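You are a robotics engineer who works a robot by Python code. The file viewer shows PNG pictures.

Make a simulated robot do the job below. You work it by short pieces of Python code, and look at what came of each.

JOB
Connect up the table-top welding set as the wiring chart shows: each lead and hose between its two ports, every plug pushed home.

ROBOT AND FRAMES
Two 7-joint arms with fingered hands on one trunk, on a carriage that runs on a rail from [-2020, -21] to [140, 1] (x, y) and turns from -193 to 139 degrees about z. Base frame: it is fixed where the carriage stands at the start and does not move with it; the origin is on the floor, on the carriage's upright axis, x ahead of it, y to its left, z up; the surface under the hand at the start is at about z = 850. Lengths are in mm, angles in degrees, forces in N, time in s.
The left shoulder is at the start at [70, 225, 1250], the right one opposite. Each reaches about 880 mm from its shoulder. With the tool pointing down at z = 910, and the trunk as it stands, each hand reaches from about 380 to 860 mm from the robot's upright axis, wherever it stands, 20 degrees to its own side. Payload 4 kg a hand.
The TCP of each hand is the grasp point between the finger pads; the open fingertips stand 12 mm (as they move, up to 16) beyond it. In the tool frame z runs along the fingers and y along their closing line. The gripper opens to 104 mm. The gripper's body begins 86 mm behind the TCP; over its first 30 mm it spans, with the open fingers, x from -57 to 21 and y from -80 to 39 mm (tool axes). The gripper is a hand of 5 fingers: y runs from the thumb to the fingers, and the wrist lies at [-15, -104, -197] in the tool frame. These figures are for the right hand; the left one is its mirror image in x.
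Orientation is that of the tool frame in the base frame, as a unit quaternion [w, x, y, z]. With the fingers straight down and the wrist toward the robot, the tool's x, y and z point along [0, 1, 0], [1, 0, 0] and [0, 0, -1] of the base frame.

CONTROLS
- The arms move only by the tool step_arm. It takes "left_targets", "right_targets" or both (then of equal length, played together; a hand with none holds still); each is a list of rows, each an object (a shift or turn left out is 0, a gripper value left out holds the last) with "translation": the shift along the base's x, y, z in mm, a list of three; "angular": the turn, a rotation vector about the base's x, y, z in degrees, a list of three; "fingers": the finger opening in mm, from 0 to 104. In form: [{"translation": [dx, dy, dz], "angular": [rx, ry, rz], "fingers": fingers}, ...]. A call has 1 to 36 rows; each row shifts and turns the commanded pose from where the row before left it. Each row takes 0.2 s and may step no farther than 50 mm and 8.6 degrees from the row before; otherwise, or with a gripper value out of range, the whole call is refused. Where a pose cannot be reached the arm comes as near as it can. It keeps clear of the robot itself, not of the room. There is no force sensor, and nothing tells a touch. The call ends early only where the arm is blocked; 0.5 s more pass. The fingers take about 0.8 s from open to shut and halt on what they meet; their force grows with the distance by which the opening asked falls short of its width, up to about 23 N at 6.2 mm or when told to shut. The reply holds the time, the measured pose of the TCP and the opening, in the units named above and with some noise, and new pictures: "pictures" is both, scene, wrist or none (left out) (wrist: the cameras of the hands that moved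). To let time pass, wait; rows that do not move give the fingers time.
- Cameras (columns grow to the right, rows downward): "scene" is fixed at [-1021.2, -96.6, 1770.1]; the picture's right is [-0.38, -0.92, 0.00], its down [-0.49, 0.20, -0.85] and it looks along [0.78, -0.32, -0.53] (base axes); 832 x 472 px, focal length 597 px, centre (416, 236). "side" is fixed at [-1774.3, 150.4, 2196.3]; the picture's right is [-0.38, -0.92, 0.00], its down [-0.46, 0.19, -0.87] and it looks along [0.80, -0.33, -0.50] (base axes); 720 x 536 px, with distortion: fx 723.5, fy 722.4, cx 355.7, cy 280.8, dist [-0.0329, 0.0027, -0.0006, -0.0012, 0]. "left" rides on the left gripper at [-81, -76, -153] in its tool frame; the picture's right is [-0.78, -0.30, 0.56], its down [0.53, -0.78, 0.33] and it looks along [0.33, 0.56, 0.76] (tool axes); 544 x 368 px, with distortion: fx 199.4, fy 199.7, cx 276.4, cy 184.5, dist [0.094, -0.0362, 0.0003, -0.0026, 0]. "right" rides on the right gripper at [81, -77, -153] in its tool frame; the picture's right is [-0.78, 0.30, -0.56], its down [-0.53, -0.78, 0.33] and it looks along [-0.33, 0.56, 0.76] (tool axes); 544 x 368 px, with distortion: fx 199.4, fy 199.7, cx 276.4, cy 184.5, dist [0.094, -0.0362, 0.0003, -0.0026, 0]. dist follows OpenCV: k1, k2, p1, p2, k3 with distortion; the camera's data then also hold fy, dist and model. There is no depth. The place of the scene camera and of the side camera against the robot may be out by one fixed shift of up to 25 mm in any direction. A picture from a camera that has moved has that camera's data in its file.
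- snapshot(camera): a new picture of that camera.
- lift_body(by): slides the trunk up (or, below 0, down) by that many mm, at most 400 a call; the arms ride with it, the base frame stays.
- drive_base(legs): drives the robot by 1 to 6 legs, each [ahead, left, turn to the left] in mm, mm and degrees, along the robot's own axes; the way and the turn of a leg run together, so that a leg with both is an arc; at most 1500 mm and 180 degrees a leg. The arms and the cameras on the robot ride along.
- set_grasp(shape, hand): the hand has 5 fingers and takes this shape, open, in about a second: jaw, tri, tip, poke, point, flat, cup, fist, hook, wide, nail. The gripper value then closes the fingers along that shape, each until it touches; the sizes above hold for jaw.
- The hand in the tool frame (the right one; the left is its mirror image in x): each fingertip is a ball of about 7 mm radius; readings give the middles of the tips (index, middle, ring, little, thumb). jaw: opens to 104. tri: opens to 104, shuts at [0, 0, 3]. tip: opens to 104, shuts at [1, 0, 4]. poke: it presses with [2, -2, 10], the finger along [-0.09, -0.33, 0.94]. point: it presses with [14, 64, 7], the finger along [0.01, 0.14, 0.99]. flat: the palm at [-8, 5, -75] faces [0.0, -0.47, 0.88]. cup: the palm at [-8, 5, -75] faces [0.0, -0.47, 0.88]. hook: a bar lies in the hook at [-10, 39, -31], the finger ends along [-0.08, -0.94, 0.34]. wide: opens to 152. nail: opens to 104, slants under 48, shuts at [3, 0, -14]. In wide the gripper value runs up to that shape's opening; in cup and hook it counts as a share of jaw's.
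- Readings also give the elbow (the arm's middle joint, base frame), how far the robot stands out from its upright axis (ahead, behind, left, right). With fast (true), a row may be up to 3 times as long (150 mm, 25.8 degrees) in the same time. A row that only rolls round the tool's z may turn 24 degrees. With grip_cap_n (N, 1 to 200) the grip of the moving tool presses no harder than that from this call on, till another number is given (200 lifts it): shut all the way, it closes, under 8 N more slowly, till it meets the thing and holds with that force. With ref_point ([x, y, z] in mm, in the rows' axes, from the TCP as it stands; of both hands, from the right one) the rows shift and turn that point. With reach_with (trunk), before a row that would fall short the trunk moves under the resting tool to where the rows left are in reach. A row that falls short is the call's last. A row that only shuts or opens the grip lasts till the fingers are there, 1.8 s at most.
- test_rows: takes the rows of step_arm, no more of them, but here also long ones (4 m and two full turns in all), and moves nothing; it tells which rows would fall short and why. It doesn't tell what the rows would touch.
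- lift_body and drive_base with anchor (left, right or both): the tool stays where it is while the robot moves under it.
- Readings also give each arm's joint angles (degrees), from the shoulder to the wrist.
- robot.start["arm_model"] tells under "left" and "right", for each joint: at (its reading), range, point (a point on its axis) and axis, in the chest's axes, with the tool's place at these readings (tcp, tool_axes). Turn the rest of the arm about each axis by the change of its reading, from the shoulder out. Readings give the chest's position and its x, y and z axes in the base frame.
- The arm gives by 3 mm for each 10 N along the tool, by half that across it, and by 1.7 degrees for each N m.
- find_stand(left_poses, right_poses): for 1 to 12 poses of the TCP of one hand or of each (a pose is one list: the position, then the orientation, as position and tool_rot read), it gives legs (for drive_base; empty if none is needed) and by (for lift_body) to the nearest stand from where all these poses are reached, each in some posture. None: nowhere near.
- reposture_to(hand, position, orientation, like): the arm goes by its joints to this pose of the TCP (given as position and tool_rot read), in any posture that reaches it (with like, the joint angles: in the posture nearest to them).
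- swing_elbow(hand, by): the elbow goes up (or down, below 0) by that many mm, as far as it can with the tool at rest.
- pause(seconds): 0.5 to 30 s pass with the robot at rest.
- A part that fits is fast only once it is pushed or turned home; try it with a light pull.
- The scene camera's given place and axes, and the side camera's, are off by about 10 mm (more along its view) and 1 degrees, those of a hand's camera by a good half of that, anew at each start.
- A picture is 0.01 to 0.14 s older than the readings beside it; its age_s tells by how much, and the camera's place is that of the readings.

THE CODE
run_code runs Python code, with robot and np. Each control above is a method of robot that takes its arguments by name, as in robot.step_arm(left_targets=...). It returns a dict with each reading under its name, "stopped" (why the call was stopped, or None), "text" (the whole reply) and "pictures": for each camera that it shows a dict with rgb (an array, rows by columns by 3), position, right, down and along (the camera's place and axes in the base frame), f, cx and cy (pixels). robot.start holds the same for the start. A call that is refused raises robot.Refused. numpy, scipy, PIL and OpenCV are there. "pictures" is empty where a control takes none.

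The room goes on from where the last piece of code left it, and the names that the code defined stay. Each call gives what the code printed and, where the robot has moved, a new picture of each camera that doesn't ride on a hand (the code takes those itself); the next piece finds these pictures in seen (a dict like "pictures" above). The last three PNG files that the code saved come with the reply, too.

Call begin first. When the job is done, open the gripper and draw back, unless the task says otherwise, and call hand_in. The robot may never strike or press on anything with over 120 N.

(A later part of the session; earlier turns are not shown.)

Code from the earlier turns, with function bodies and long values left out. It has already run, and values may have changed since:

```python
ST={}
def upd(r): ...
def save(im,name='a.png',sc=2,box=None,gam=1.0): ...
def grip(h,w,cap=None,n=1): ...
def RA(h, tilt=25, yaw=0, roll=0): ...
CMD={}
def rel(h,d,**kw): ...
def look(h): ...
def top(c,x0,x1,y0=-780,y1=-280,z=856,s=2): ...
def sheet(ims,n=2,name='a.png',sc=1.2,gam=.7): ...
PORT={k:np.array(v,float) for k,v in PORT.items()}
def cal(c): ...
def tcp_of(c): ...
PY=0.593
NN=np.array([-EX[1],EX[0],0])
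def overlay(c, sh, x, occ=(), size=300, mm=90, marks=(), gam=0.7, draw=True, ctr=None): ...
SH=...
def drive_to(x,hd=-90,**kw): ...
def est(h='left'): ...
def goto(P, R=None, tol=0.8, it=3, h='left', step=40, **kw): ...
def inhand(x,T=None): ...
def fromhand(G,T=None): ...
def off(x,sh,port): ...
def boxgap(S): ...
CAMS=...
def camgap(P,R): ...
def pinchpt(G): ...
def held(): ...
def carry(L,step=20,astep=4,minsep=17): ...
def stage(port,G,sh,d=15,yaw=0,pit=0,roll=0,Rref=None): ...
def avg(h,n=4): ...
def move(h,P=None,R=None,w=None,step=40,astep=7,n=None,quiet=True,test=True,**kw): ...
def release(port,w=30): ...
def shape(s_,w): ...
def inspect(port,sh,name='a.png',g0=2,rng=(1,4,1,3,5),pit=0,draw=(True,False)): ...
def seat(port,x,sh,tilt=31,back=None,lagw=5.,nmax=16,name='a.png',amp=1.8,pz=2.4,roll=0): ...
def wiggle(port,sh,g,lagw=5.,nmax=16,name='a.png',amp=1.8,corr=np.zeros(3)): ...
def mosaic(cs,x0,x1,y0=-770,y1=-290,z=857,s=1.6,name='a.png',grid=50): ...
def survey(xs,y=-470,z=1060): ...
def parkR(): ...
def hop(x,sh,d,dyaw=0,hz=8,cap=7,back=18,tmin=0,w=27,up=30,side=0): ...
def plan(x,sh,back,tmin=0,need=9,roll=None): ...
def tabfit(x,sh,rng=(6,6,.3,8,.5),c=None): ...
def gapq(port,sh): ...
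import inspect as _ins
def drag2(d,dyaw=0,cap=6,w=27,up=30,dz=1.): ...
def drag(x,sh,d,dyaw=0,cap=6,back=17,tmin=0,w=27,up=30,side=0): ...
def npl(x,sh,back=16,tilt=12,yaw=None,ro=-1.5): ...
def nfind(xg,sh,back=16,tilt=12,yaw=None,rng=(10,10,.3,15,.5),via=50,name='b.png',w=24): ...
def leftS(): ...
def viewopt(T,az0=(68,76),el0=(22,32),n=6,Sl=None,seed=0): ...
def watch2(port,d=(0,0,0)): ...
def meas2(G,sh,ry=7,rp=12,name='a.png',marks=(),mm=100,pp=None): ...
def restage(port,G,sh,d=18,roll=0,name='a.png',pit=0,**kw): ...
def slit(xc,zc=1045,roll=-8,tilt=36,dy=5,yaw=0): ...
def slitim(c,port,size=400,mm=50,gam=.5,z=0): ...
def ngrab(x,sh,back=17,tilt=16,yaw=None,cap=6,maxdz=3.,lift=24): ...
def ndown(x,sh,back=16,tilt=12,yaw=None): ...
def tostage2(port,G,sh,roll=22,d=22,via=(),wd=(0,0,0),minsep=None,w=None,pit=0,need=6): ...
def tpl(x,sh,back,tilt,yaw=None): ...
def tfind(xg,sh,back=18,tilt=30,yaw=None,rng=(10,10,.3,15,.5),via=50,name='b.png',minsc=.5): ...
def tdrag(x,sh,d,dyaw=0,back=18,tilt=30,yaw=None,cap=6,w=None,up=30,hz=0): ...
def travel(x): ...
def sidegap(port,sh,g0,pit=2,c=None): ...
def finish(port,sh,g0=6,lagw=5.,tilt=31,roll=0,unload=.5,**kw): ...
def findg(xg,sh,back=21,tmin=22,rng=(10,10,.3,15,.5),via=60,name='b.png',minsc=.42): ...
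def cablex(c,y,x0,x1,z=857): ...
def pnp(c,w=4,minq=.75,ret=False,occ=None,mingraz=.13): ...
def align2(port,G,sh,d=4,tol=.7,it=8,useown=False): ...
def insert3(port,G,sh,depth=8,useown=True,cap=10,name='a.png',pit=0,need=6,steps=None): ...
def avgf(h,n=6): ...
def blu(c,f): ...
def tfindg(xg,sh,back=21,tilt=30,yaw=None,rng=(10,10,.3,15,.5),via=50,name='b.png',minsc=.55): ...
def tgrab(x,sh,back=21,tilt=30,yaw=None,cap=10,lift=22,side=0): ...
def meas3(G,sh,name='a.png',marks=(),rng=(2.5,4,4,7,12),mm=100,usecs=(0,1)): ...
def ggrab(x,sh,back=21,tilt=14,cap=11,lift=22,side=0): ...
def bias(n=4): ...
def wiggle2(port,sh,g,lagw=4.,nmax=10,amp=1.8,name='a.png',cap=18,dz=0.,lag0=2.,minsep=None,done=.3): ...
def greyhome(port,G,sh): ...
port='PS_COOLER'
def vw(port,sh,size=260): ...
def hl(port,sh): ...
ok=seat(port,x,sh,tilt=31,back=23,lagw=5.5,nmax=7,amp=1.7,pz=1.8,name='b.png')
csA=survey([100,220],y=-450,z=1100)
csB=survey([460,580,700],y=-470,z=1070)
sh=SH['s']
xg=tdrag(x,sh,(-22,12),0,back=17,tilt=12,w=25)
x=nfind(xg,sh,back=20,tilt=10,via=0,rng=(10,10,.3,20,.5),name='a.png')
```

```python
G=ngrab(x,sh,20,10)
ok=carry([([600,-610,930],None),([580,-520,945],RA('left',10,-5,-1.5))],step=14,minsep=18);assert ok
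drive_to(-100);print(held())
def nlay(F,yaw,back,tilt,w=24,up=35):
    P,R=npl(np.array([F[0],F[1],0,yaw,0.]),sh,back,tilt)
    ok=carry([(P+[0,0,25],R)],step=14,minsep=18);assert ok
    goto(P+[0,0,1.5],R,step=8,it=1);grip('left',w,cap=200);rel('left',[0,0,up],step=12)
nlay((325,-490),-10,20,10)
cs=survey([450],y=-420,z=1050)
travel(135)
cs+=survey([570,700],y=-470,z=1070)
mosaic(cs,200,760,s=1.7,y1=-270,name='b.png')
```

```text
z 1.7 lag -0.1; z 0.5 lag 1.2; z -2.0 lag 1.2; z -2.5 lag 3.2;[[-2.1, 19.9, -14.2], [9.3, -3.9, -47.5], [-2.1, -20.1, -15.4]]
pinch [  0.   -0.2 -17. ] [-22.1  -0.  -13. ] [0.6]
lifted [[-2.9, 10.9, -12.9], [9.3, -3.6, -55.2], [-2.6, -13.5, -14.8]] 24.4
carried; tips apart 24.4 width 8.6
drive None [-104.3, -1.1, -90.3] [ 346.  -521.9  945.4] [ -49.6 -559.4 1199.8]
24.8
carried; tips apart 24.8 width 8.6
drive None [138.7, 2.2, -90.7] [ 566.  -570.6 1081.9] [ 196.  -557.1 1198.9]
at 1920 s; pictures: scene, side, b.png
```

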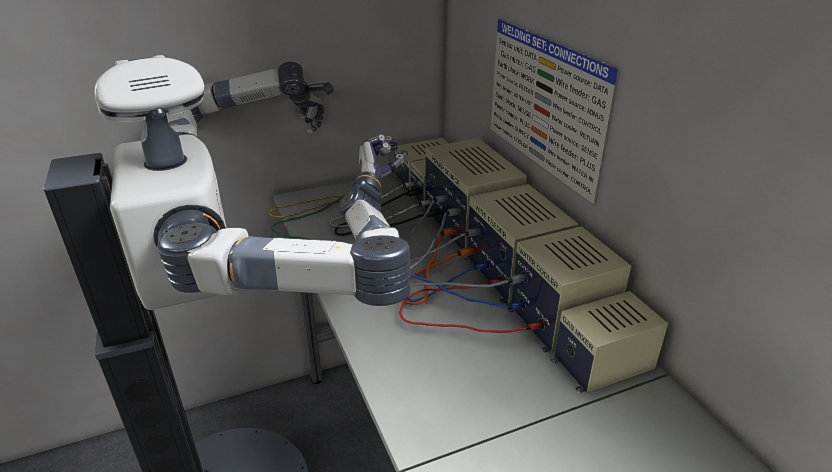

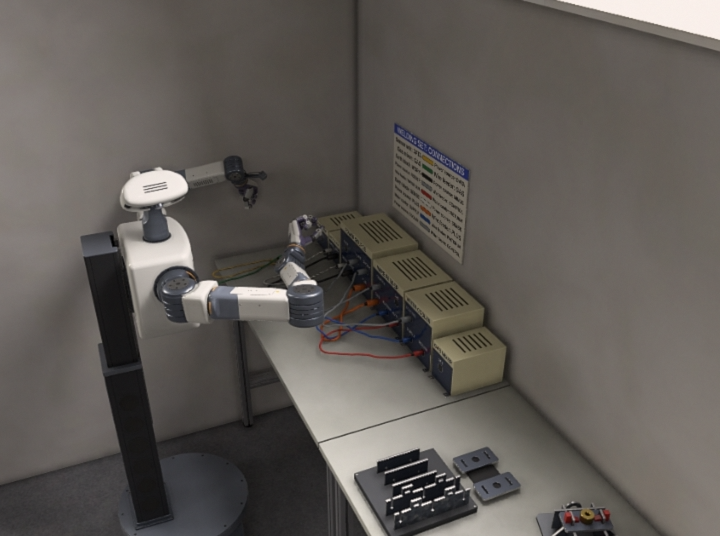

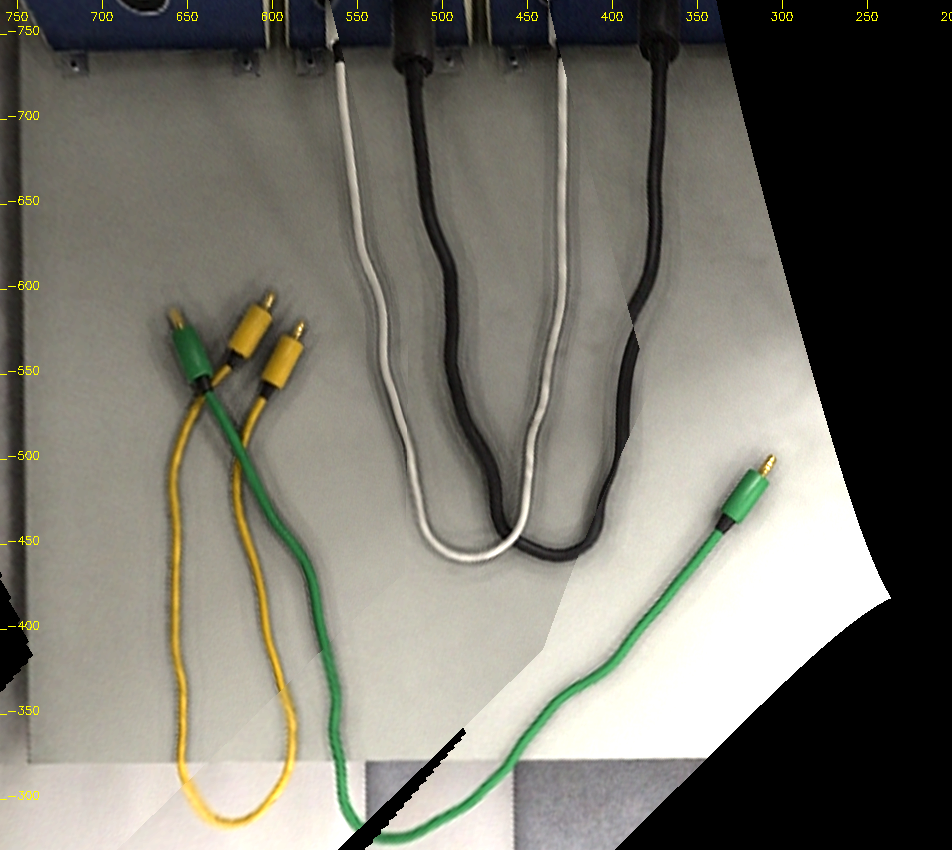

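```python
xR=np.array([313,-490,-35.])
move('left',[650,-540,980],RA('left',10,5));shape('tip',24)
x=tfind([652,-577,22],sh,back=9,tilt=12,yaw=30,via=30)
xg=tdrag(x,sh,(10,-58),-18,back=9,tilt=12,yaw=30,w=25)
shape('nail',24)
x=nfind([xg[0],xg[1],12],sh,back=21,tilt=20,via=0,rng=(10,10,.3,20,.5),name='a.png')
```

```text
camgap 103.4
plug [ 652.5 -574.4  859.3   20.8   -0. ] [0.8] rings None
down [-0.9 -0.2  0. ]
drag: tips apart 25.4 23.7 press -0.0
camgap 95.9
plug [ 662.  -628.2  859.2   17.6    0. ] [0.8] rings 1
at 1941 s; pictures: scene, side, b.png, a.png
```

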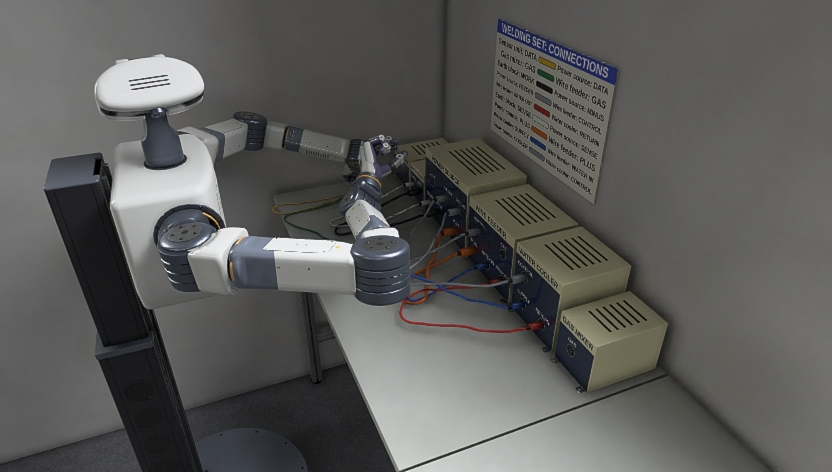

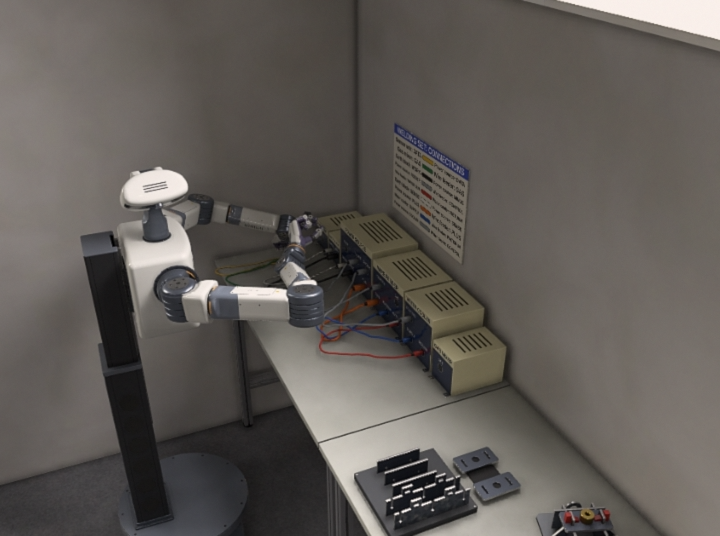

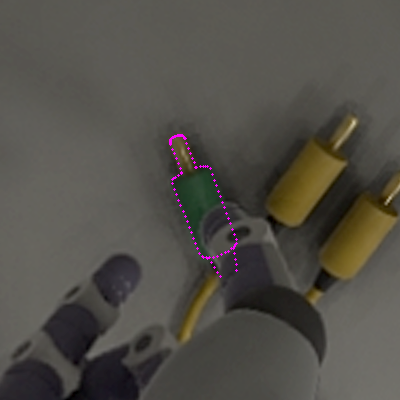

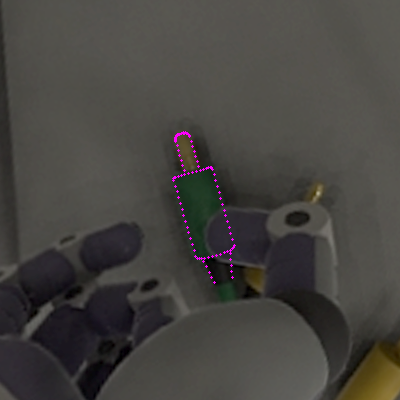

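```python
xL=x.copy();rel('left',[0,20,50])
cs=survey([700],y=-520,z=960)
mosaic(cs,520,750,y0=-720,y1=-440,s=3,name='b.png')
```

```text
at 1944 s; pictures: scene, side, b.png
```

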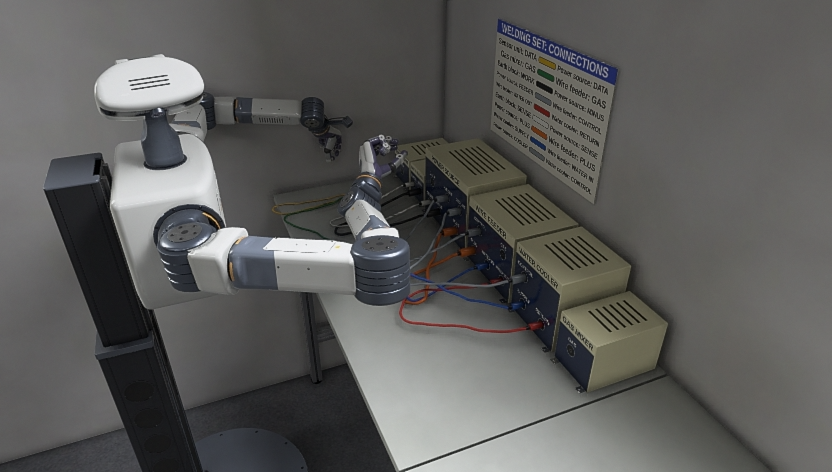

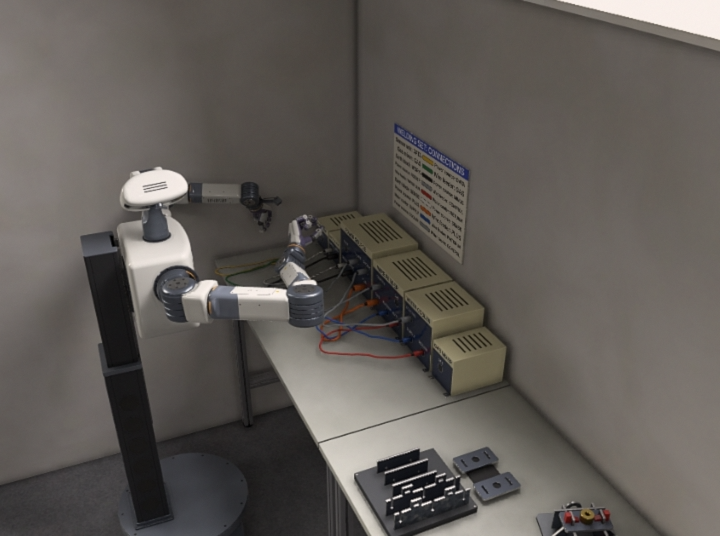

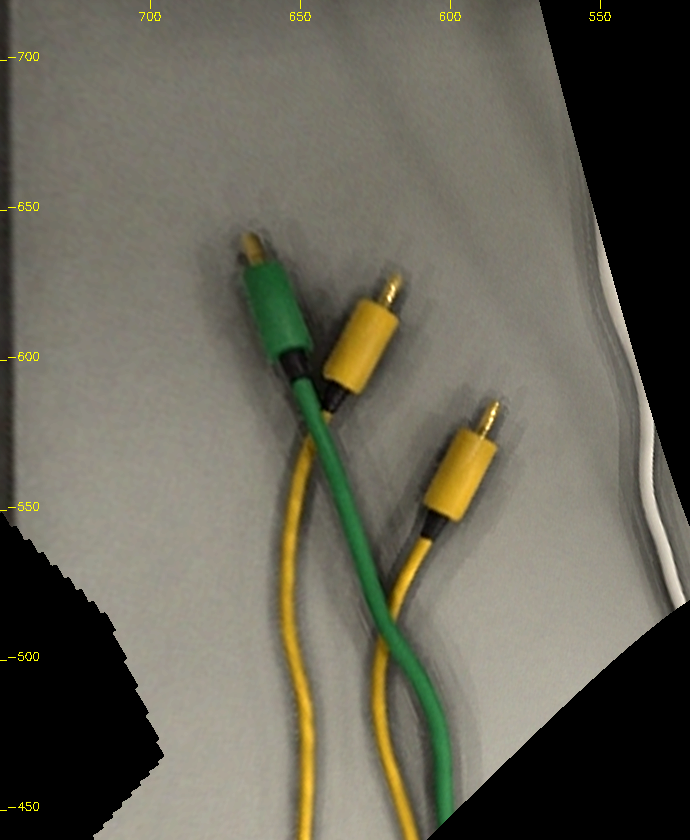

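```python
shape('tip',24)
x=tfind([662,-628,18],sh,back=9,tilt=10,yaw=25,via=30,rng=(4,4,.3,8,.5))
xg=tdrag(x,sh,(4,-52),-15,back=9,tilt=10,yaw=25,w=25)
shape('nail',24)
x=nfind([xg[0],xg[1],10],sh,back=22,tilt=18,via=0,rng=(10,10,.3,20,.5),name='a.png')
```

```text
camgap 71.4
plug [ 661.9 -628.3  859.3   19.3   -0. ] [0.8] rings 1
down [ 0.4 -0.6  0.8]
drag: tips apart 25.6 25.5 press -0.1
camgap 61.3
plug [ 667.3 -673.1  859.2   15.4    0. ] [0.8] rings 1
at 1963 s; pictures: scene, side, b.png, a.png
```

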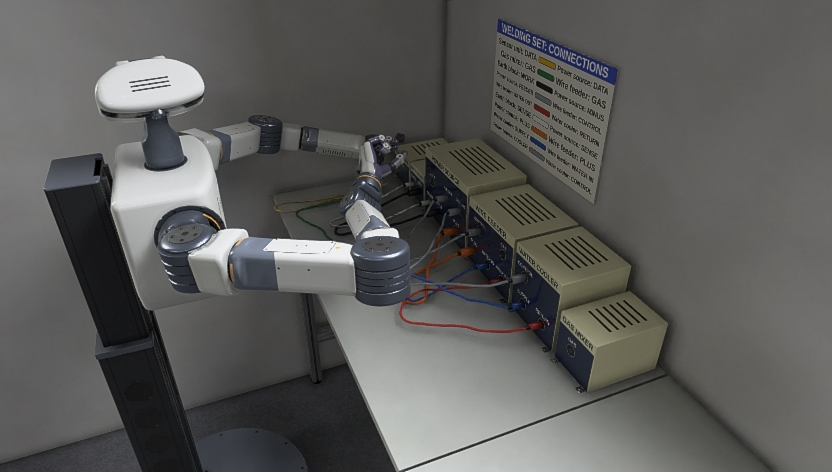

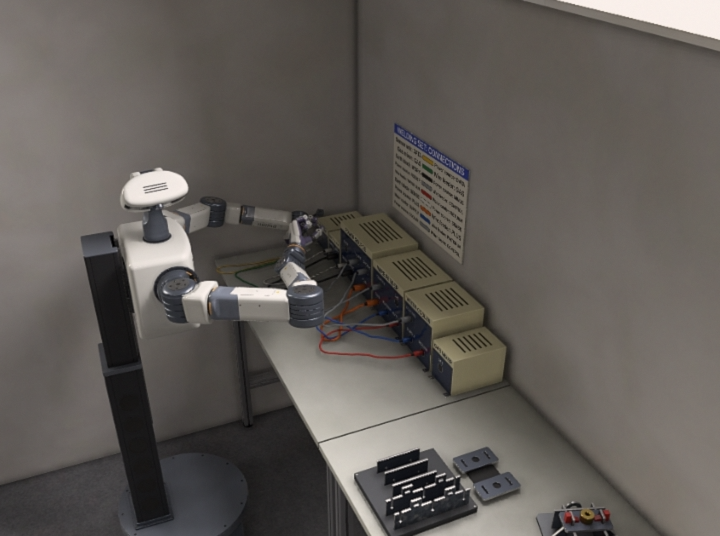

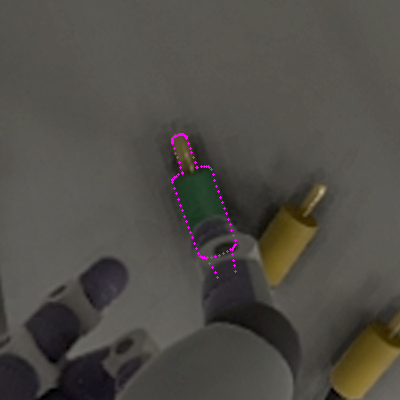

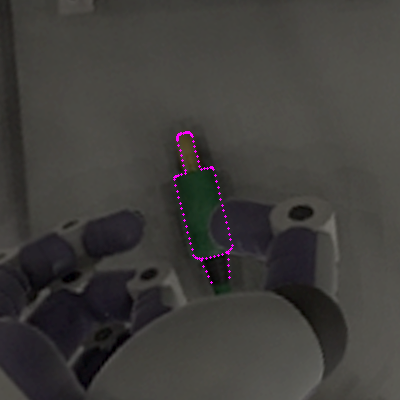

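```python
G=ngrab(x,sh,22,18,cap=7)
ok=carry([([655,-630,925],None),([600,-570,965],RA('left',18,0,0))],step=14,minsep=18);assert ok
drive_to(-150);print(held())
c=cal(look('left'));im0=overlay(c,sh,fromhand(G,tcp_of(c)),(),380,100,draw=True)
assert held()>19
drive_to(-450);print(held())
c=cal(look('left'));im1=overlay(c,sh,fromhand(G,tcp_of(c)),(),380,100,draw=True)
sheet([im0,im1],2,'a.png',1,gam=1);save(c['rgb'],'b.png',1.6,gam=.7)
```

```text
z 2.3 lag -0.7; z 1.2 lag 0.6; z -1.0 lag 0.9; z -2.4 lag 2.0;[[-2.8, 20.0, -12.4], [8.8, -3.5, -46.8], [-2.6, -20.1, -16.4]]
pinch [  0.   -1.  -17.1] [-23.6   0.1  -9.3] [0.8]
lifted [[-3.3, 11.0, -13.0], [9.0, -4.6, -54.2], [-3.4, -14.8, -15.1]] 25.8
carried; tips apart 25.8 width 9.8
drive None [-149.8, -4.0, -91.3] [ 313.2 -573.7  964. ] [ -92.3 -559.8 1199. ]
26.3
drive None [-452.2, -11.0, -91.3] [   6.3 -579.6  963.5] [-397.  -564.2 1200.2]
26.5
at 1979 s; pictures: scene, side, a.png, b.png
```

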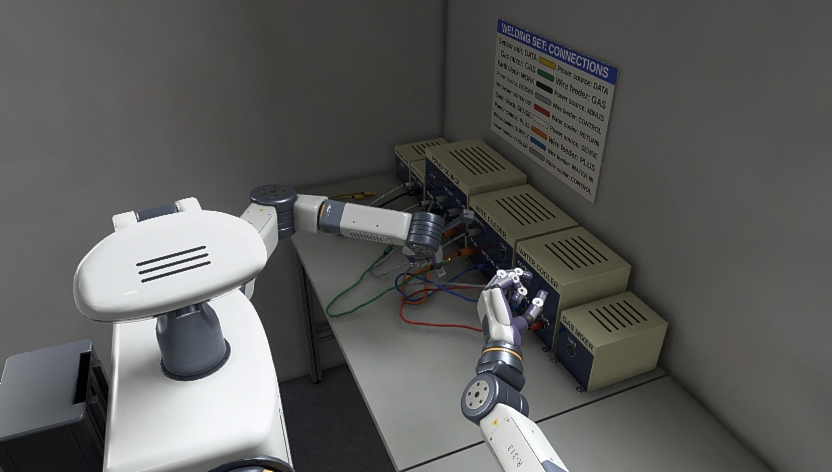

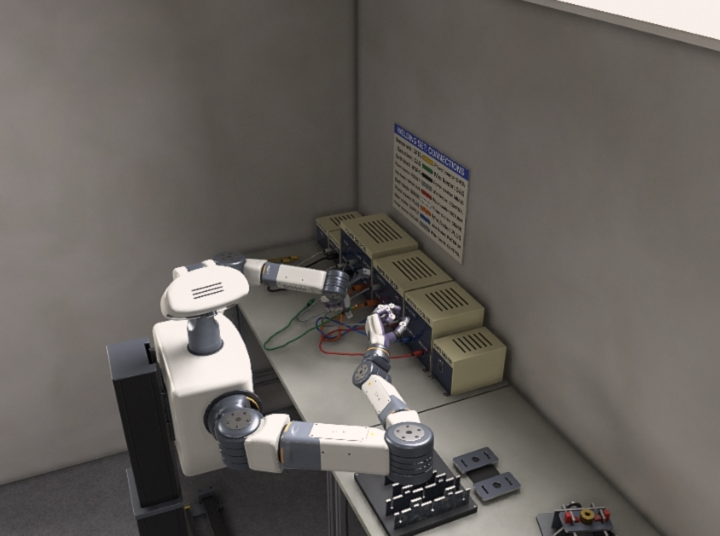

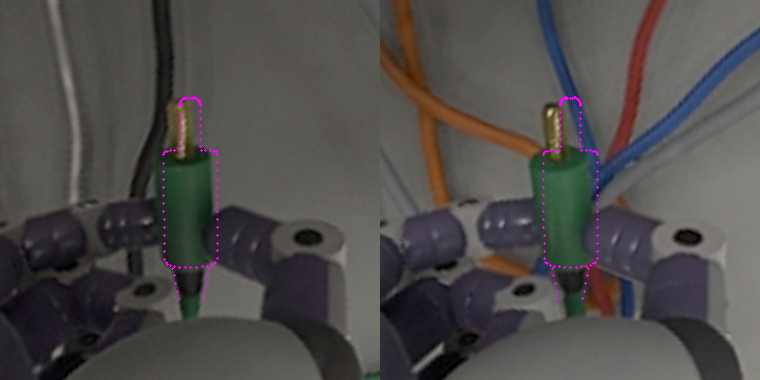

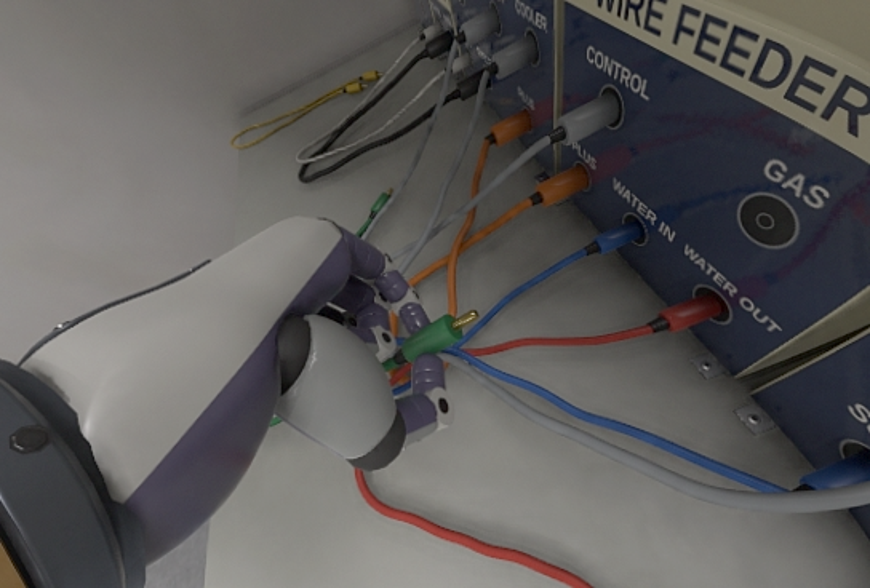

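```python
port='WF_GAS'
xx=fromhand(G);xx[:3]+=[3,0,0];xx[3]+=5;G=inhand(xx)
G,x=tostage2(port,G,sh,roll=14,d=24)
if max(abs(x[3]-PY),abs(x[4]))>3: G,x=restage(port,G,sh,22,name='b.png')
```

```text
gaps [np.float64(56.3), np.float64(32.3), np.float64(24.3), np.float64(18.5)]
carried; tips apart 26.5 width 9.8
off [  2.2  26.4  -2.7   5.1 -10.5] [0.6 0.5] pinch [  0.   -4.  -19.5] [-0.87, 0.23, 0.45] [2, 1] 26.5
gaps [np.float64(53.8), np.float64(31.8), np.float64(22.8)] tilt 26.7
off [-3.6 22.2  8.5 -8.7 21.9] [0.8 0.4] pinch [  0.   -0.4 -13.8] [-0.99, -0.01, 0.13] [6, 1] 26.5
at 1986 s; pictures: scene, side, a.png, b.png
```

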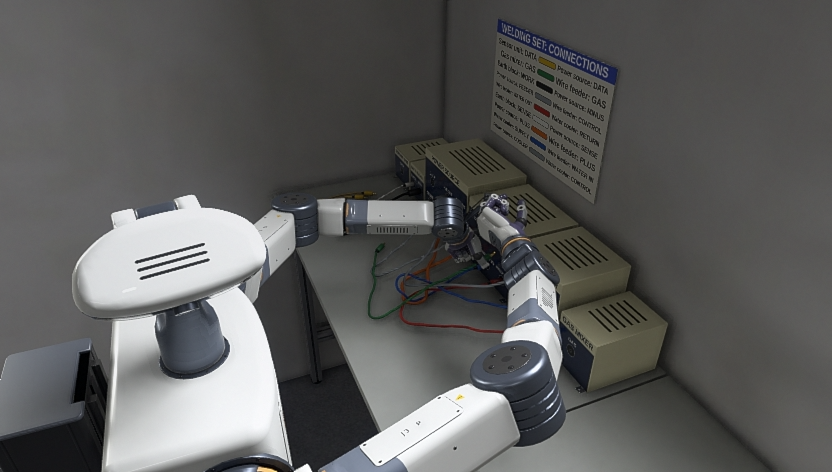

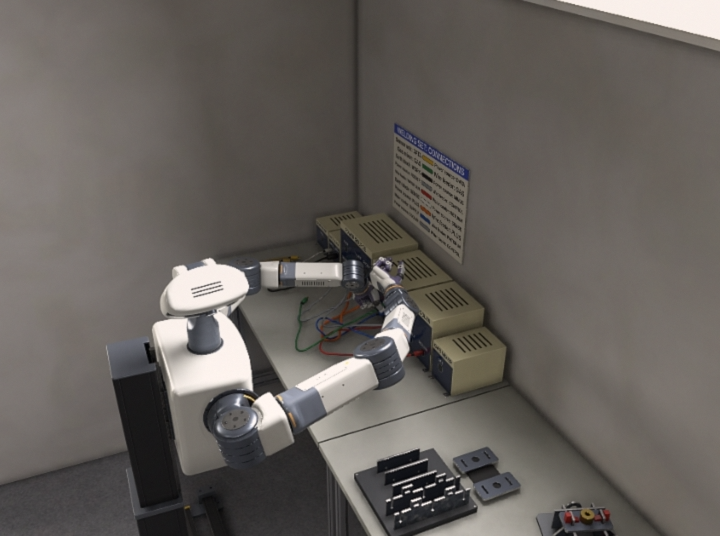

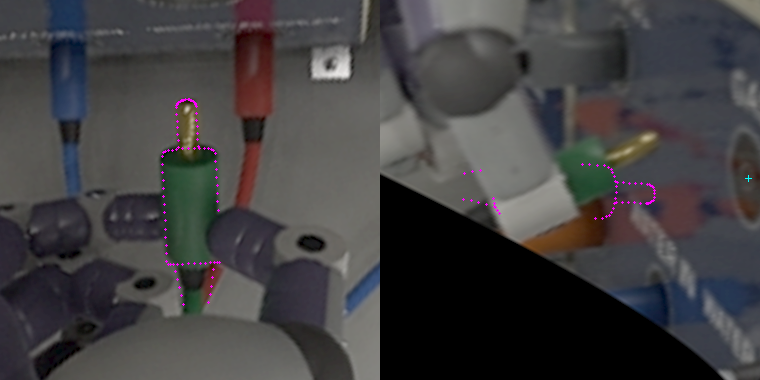

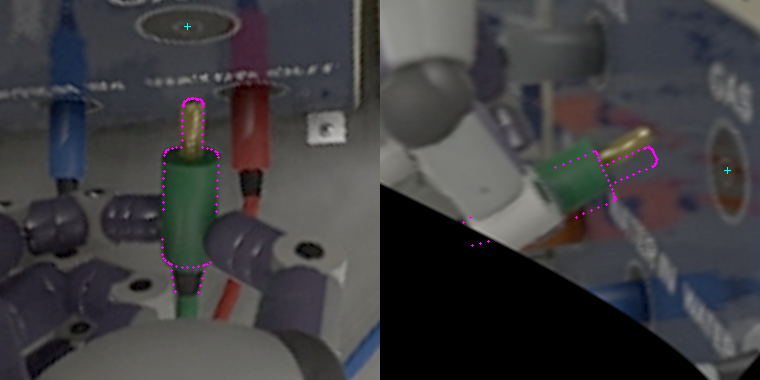

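```python
xx=fromhand(G);tp=np.array(ST['left_fingertips']);mid=(tp[0]+tp[4])/2;b_=(G[0]-mid)@G[1]
d_=np.array([-1,0.0,0.]);G1=(mid+d_*b_,d_);print(b_,mid)
G,x,cs,scs=meas2(G1,sh,ry=9,rp=12,marks=[PORT[port]]);print('off',off(x,sh,port),scs,'pinch',pinchpt(G),G[1].round(2).tolist(),held())
```

```text
20.638130401444702 [ -3.3  -2.2 -14.1]
off [ -5.   24.9  15.3 -11.   30.1] [0.8 0.9] pinch [  0.   -1.2 -15.4] [-1.0, -0.08, 0.0] 26.5
at 1986 s; pictures: a.png
```

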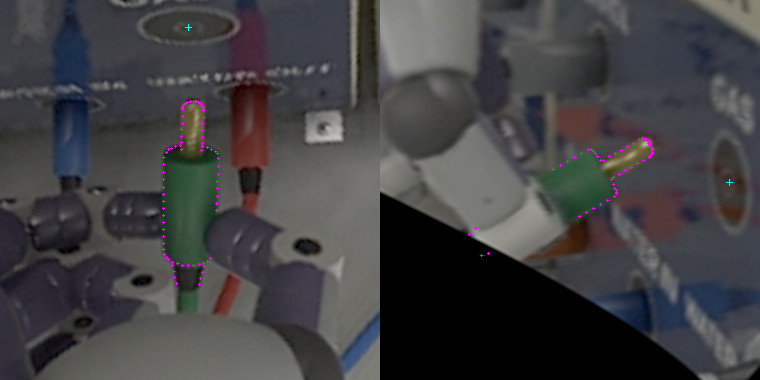

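```python
d_=G[1];P,R=stage(port,G,sh,30,roll=14,Rref=RA('left',0,0));print([round(camgap(P-NN*k,R),1) for k in(0,30,38,44)])
e=est()-CMD['left'][0];move('left',P-e,R,step=10,astep=3.5)
G,x,cs,scs=meas2(G,sh,ry=7,rp=14,marks=[PORT[port]]);print('off',off(x,sh,port),scs,'pinch',pinchpt(G),G[1].round(2).tolist(),held())
```

```text
[np.float64(45.1), np.float64(15.1), np.float64(7.1), np.float64(1.1)]
off [-0.2 29.7  6.2  1.4  6. ] [0.8 0.6] pinch [  0.   -1.9 -15.1] [-0.99, -0.07, -0.11] 26.5
at 1989 s; pictures: scene, side, a.png
```

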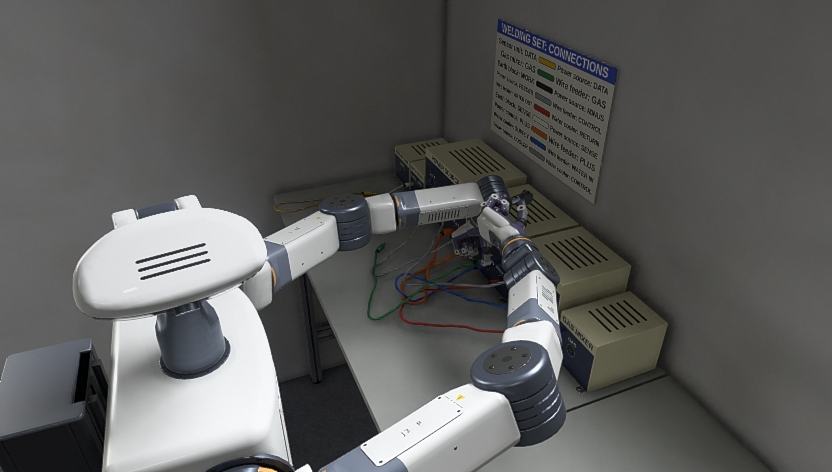

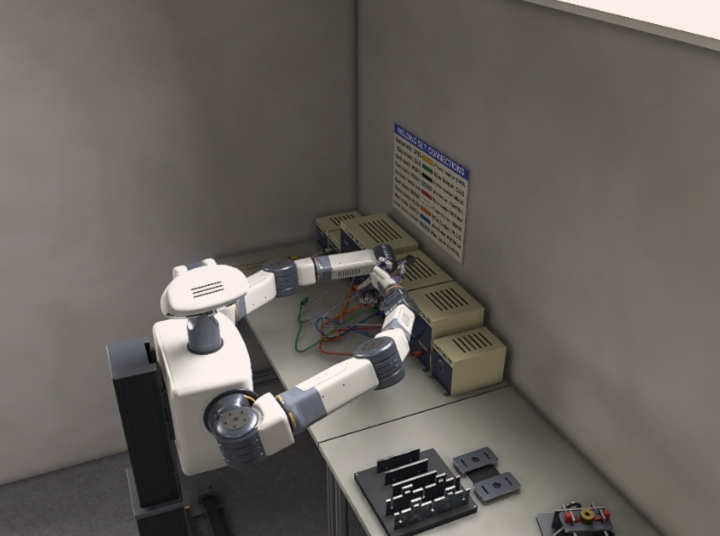

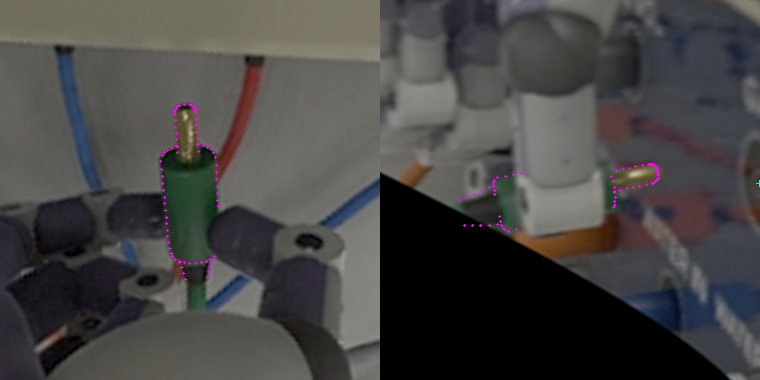

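```python
grip('left',0,cap=14)
for k in range(2):
    G,x,cs,scs=meas2(G,sh,ry=5,rp=10,marks=[PORT[port]]);print('off',off(x,sh,port),scs,'pinch',pinchpt(G),G[1].round(2).tolist(),held())
    if k==0: upd(robot.pause(seconds=2.))
def gapsrc(P,R):
    S=np.c_[CAMS[:,:3]@R.T+P,CAMS[:,3]];return [round(boxgap(S[i:i+1]),1) for i in range(len(S))]
P,R=stage(port,G,sh,-8,pit=x[4]);print(gapsrc(P,R))
```

```text
off [ 1.4 29.7  5.3  3.4  5.6] [0.8 0.6] pinch [  0.   -1.7 -14.8] [-0.99, -0.04, -0.11] 25.3
off [ 1.6 29.6  5.3  3.5  5.7] [0.8 0.6] pinch [  0.   -1.6 -14.7] [-0.99, -0.04, -0.11] 25.3
[np.float64(79.3), np.float64(73.5), np.float64(86.6), np.float64(82.8), np.float64(77.8), np.float64(59.4), np.float64(86.8), np.float64(9.2), np.float64(16.6)]
at 1991 s; pictures: scene, side, a.png
```

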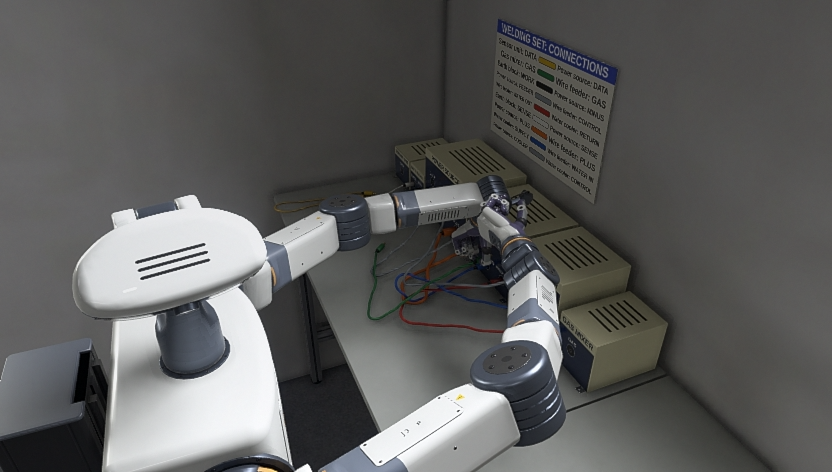

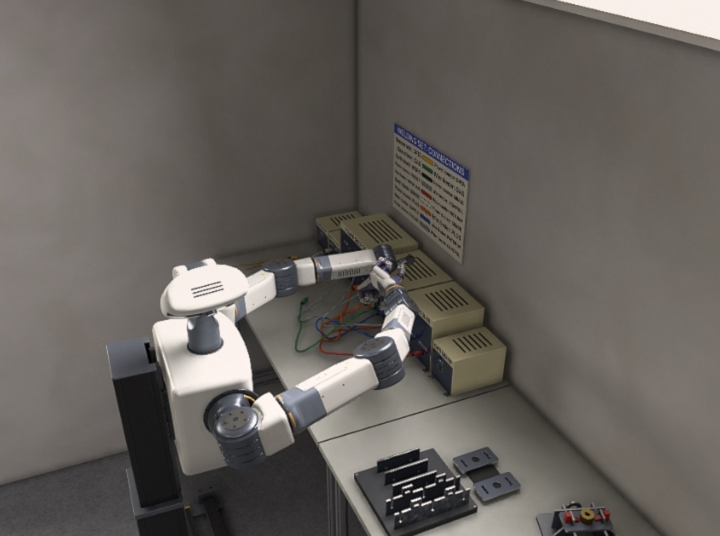

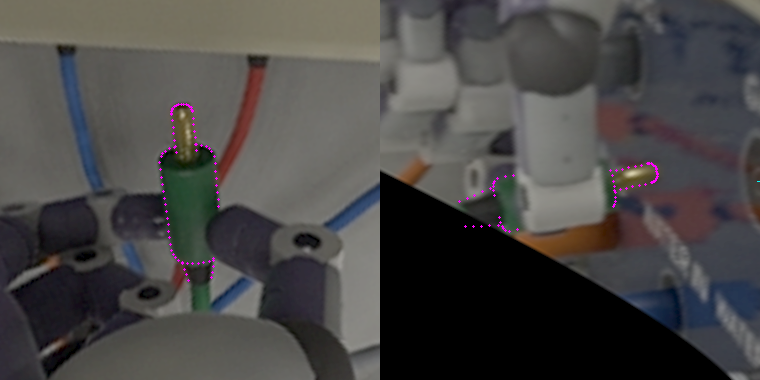

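```python
r_=insert3(port,G,sh,depth=7.5,useown=False,cap=14,pit=4,need=5.5,steps=[(1,0,0),(4,0,.5),(6.5,0,1),(8.5,0,1.5),(9.5,1,2),(9.5,-1.2,1)]);print(r_)
g,x,c,q=sidegap(port,sh,7,2);print(g,x[4],q)
```

```text
off [-0.3  9.5  0.3  0.   4.7] by readings [-0.4  9.4 -1.1] [0.9] [None, 1] 25.3
 off [ 0.9  4.5 -0.6  0.1  4.3] by readings [ 0.8  4.3 -1. ] [0.8] [None, 1] 25.3
 off [-0.3  5.8 -0.4  0.   4.3] by readings [-0.3  3.3 -0.8] [0.6] [None, 1] 25.3
  in 0.2 lag 0.8 apart 25.3;  in 2.7 lag 1.3 apart 24.0;  in 5.2 lag 1.3 apart 23.9;  in 6.9 lag 1.6 apart 23.9;  in 7.0 lag 2.5 apart 23.9;  in 7.0 lag 2.5 apart 23.9;
(np.float64(6.978260777498633), np.float64(2.521739222501367))
5.699999999999944 0.5 0.7502468228340149
at 1999 s; pictures: scene, side, a.png
```

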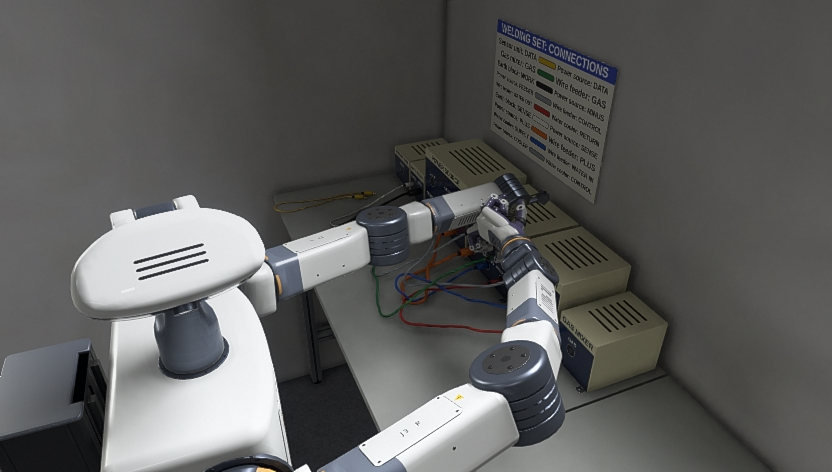

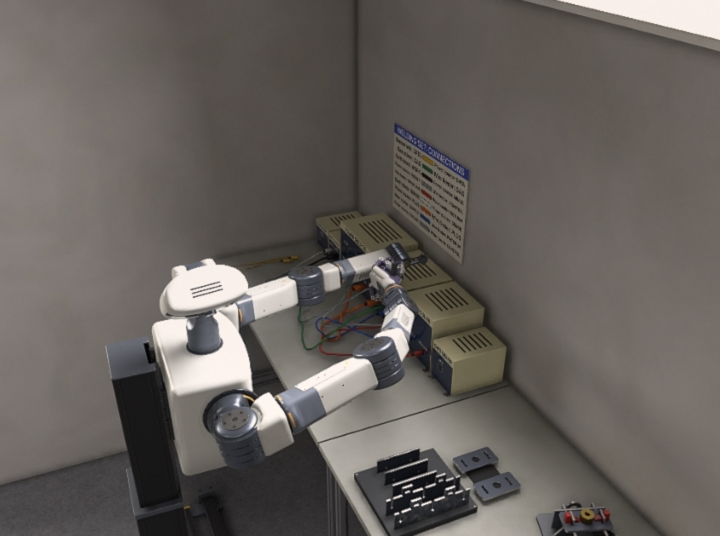

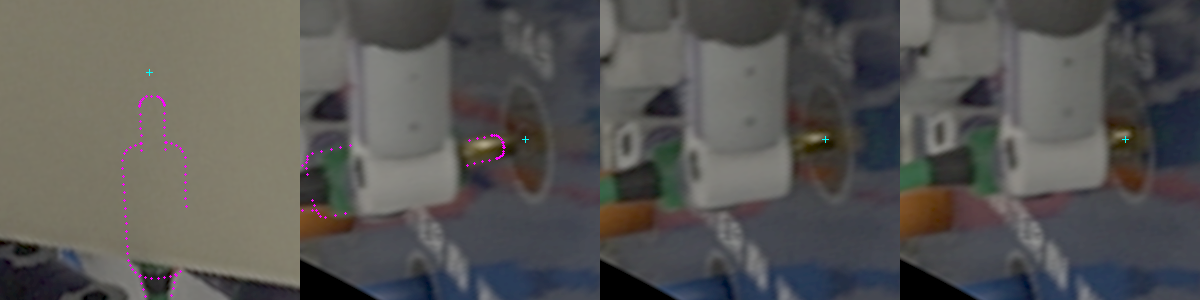

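```python
exec(_ins.getsource(wiggle).replace("ok=ok+1 if (g<=0.3 and lag>3) else 0","ok=ok+1 if (g<=DONE and lag>3) else 0"));DONE=1.1
x=finish(port,sh,g0=6,roll=4,nmax=14,amp=2.1,unload=.5,pz=2.0)
```

```text
WF_GAS gap 5.7 off [-0.2  5.7 -0. ] [-0.5  3.7] [0.9 0.9]
gap,lag [(7.3, 1.6), (6.8, 3.3), (6.8, 4.3), (6.5, 5.2), (6.5, 5.4), (5.7, 4.8), (5.7, 4.4), (3.8, 3.8), (1.5, 3.7), (-0.8, 3.1), (0.8, 4.9), (0.3, 5.3)] apart 23.8
seated True
WF_GAS gap -1.9 off [-0.  -1.9  0.3] [0.6 0.2] [0.7 0.8]
at 2025 s; pictures: scene, side, b.png, a.png
```

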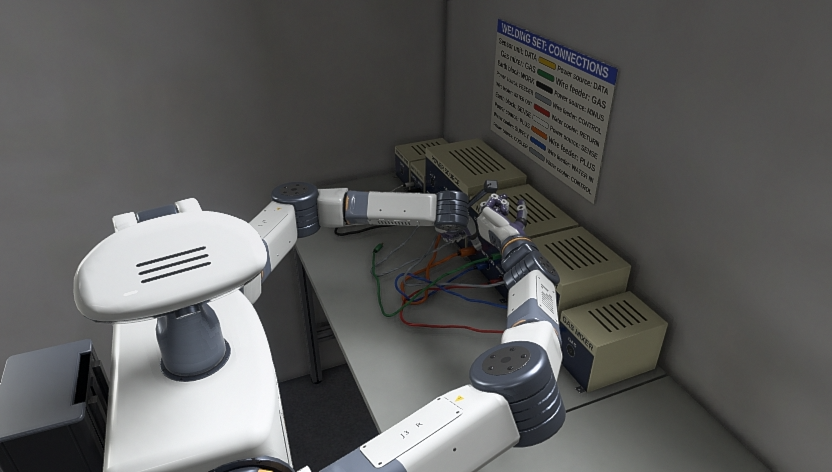

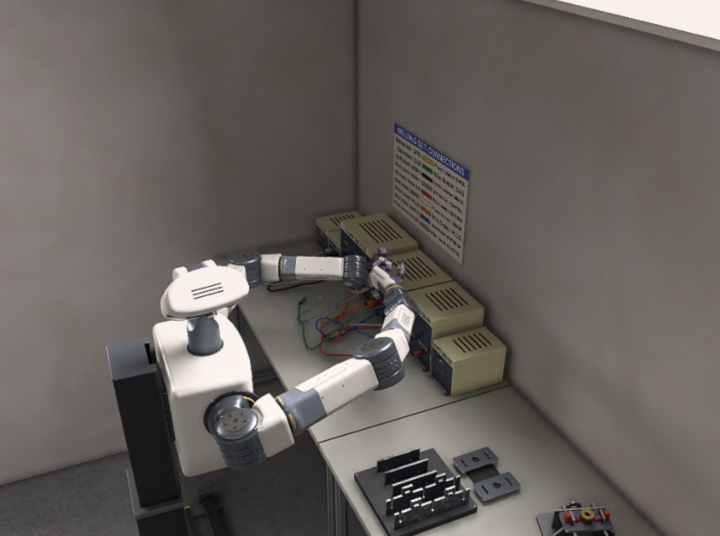

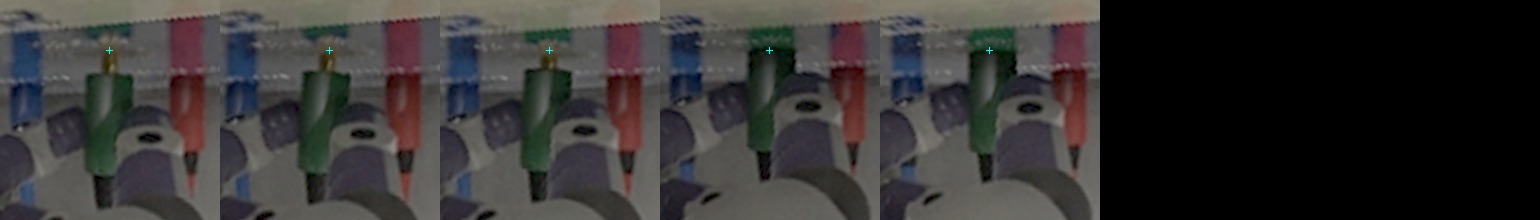

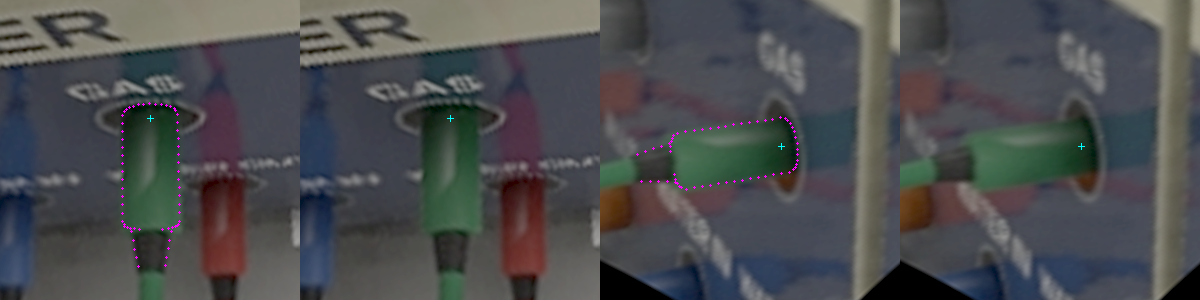

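```python
travel(-330)
move('left',[170,-440,1020],RA('left',0,-35));c1=pnp(avg('left',2))
travel(-170);shape('nail',24)
cs=survey([380,280],y=-440,z=1050)
mosaic(cs,60,460,s=2,y1=-290,name='b.png')
im=top(c1,-160,260,-760,-380,870,2.2);save(im,'a.png',1,gam=.8)
```

```text
None [-391.7 -558.5 1200.1] [95.0, 34.9, -103.6, 120.2, -47.0, -40.1, 53.9] [-862.8, -355.0, 1217.8]
drive None [-328.9, -2.8, -91.2] [ 104.1 -569.5 1078.2] [-264.9 -558.2 1200.5]
drive None [-168.1, -0.8, -91.0] [ 260.8 -563.9 1080.9] [-109.1 -557.7 1200.1]
at 2048 s; pictures: scene, side, b.png, a.png
```

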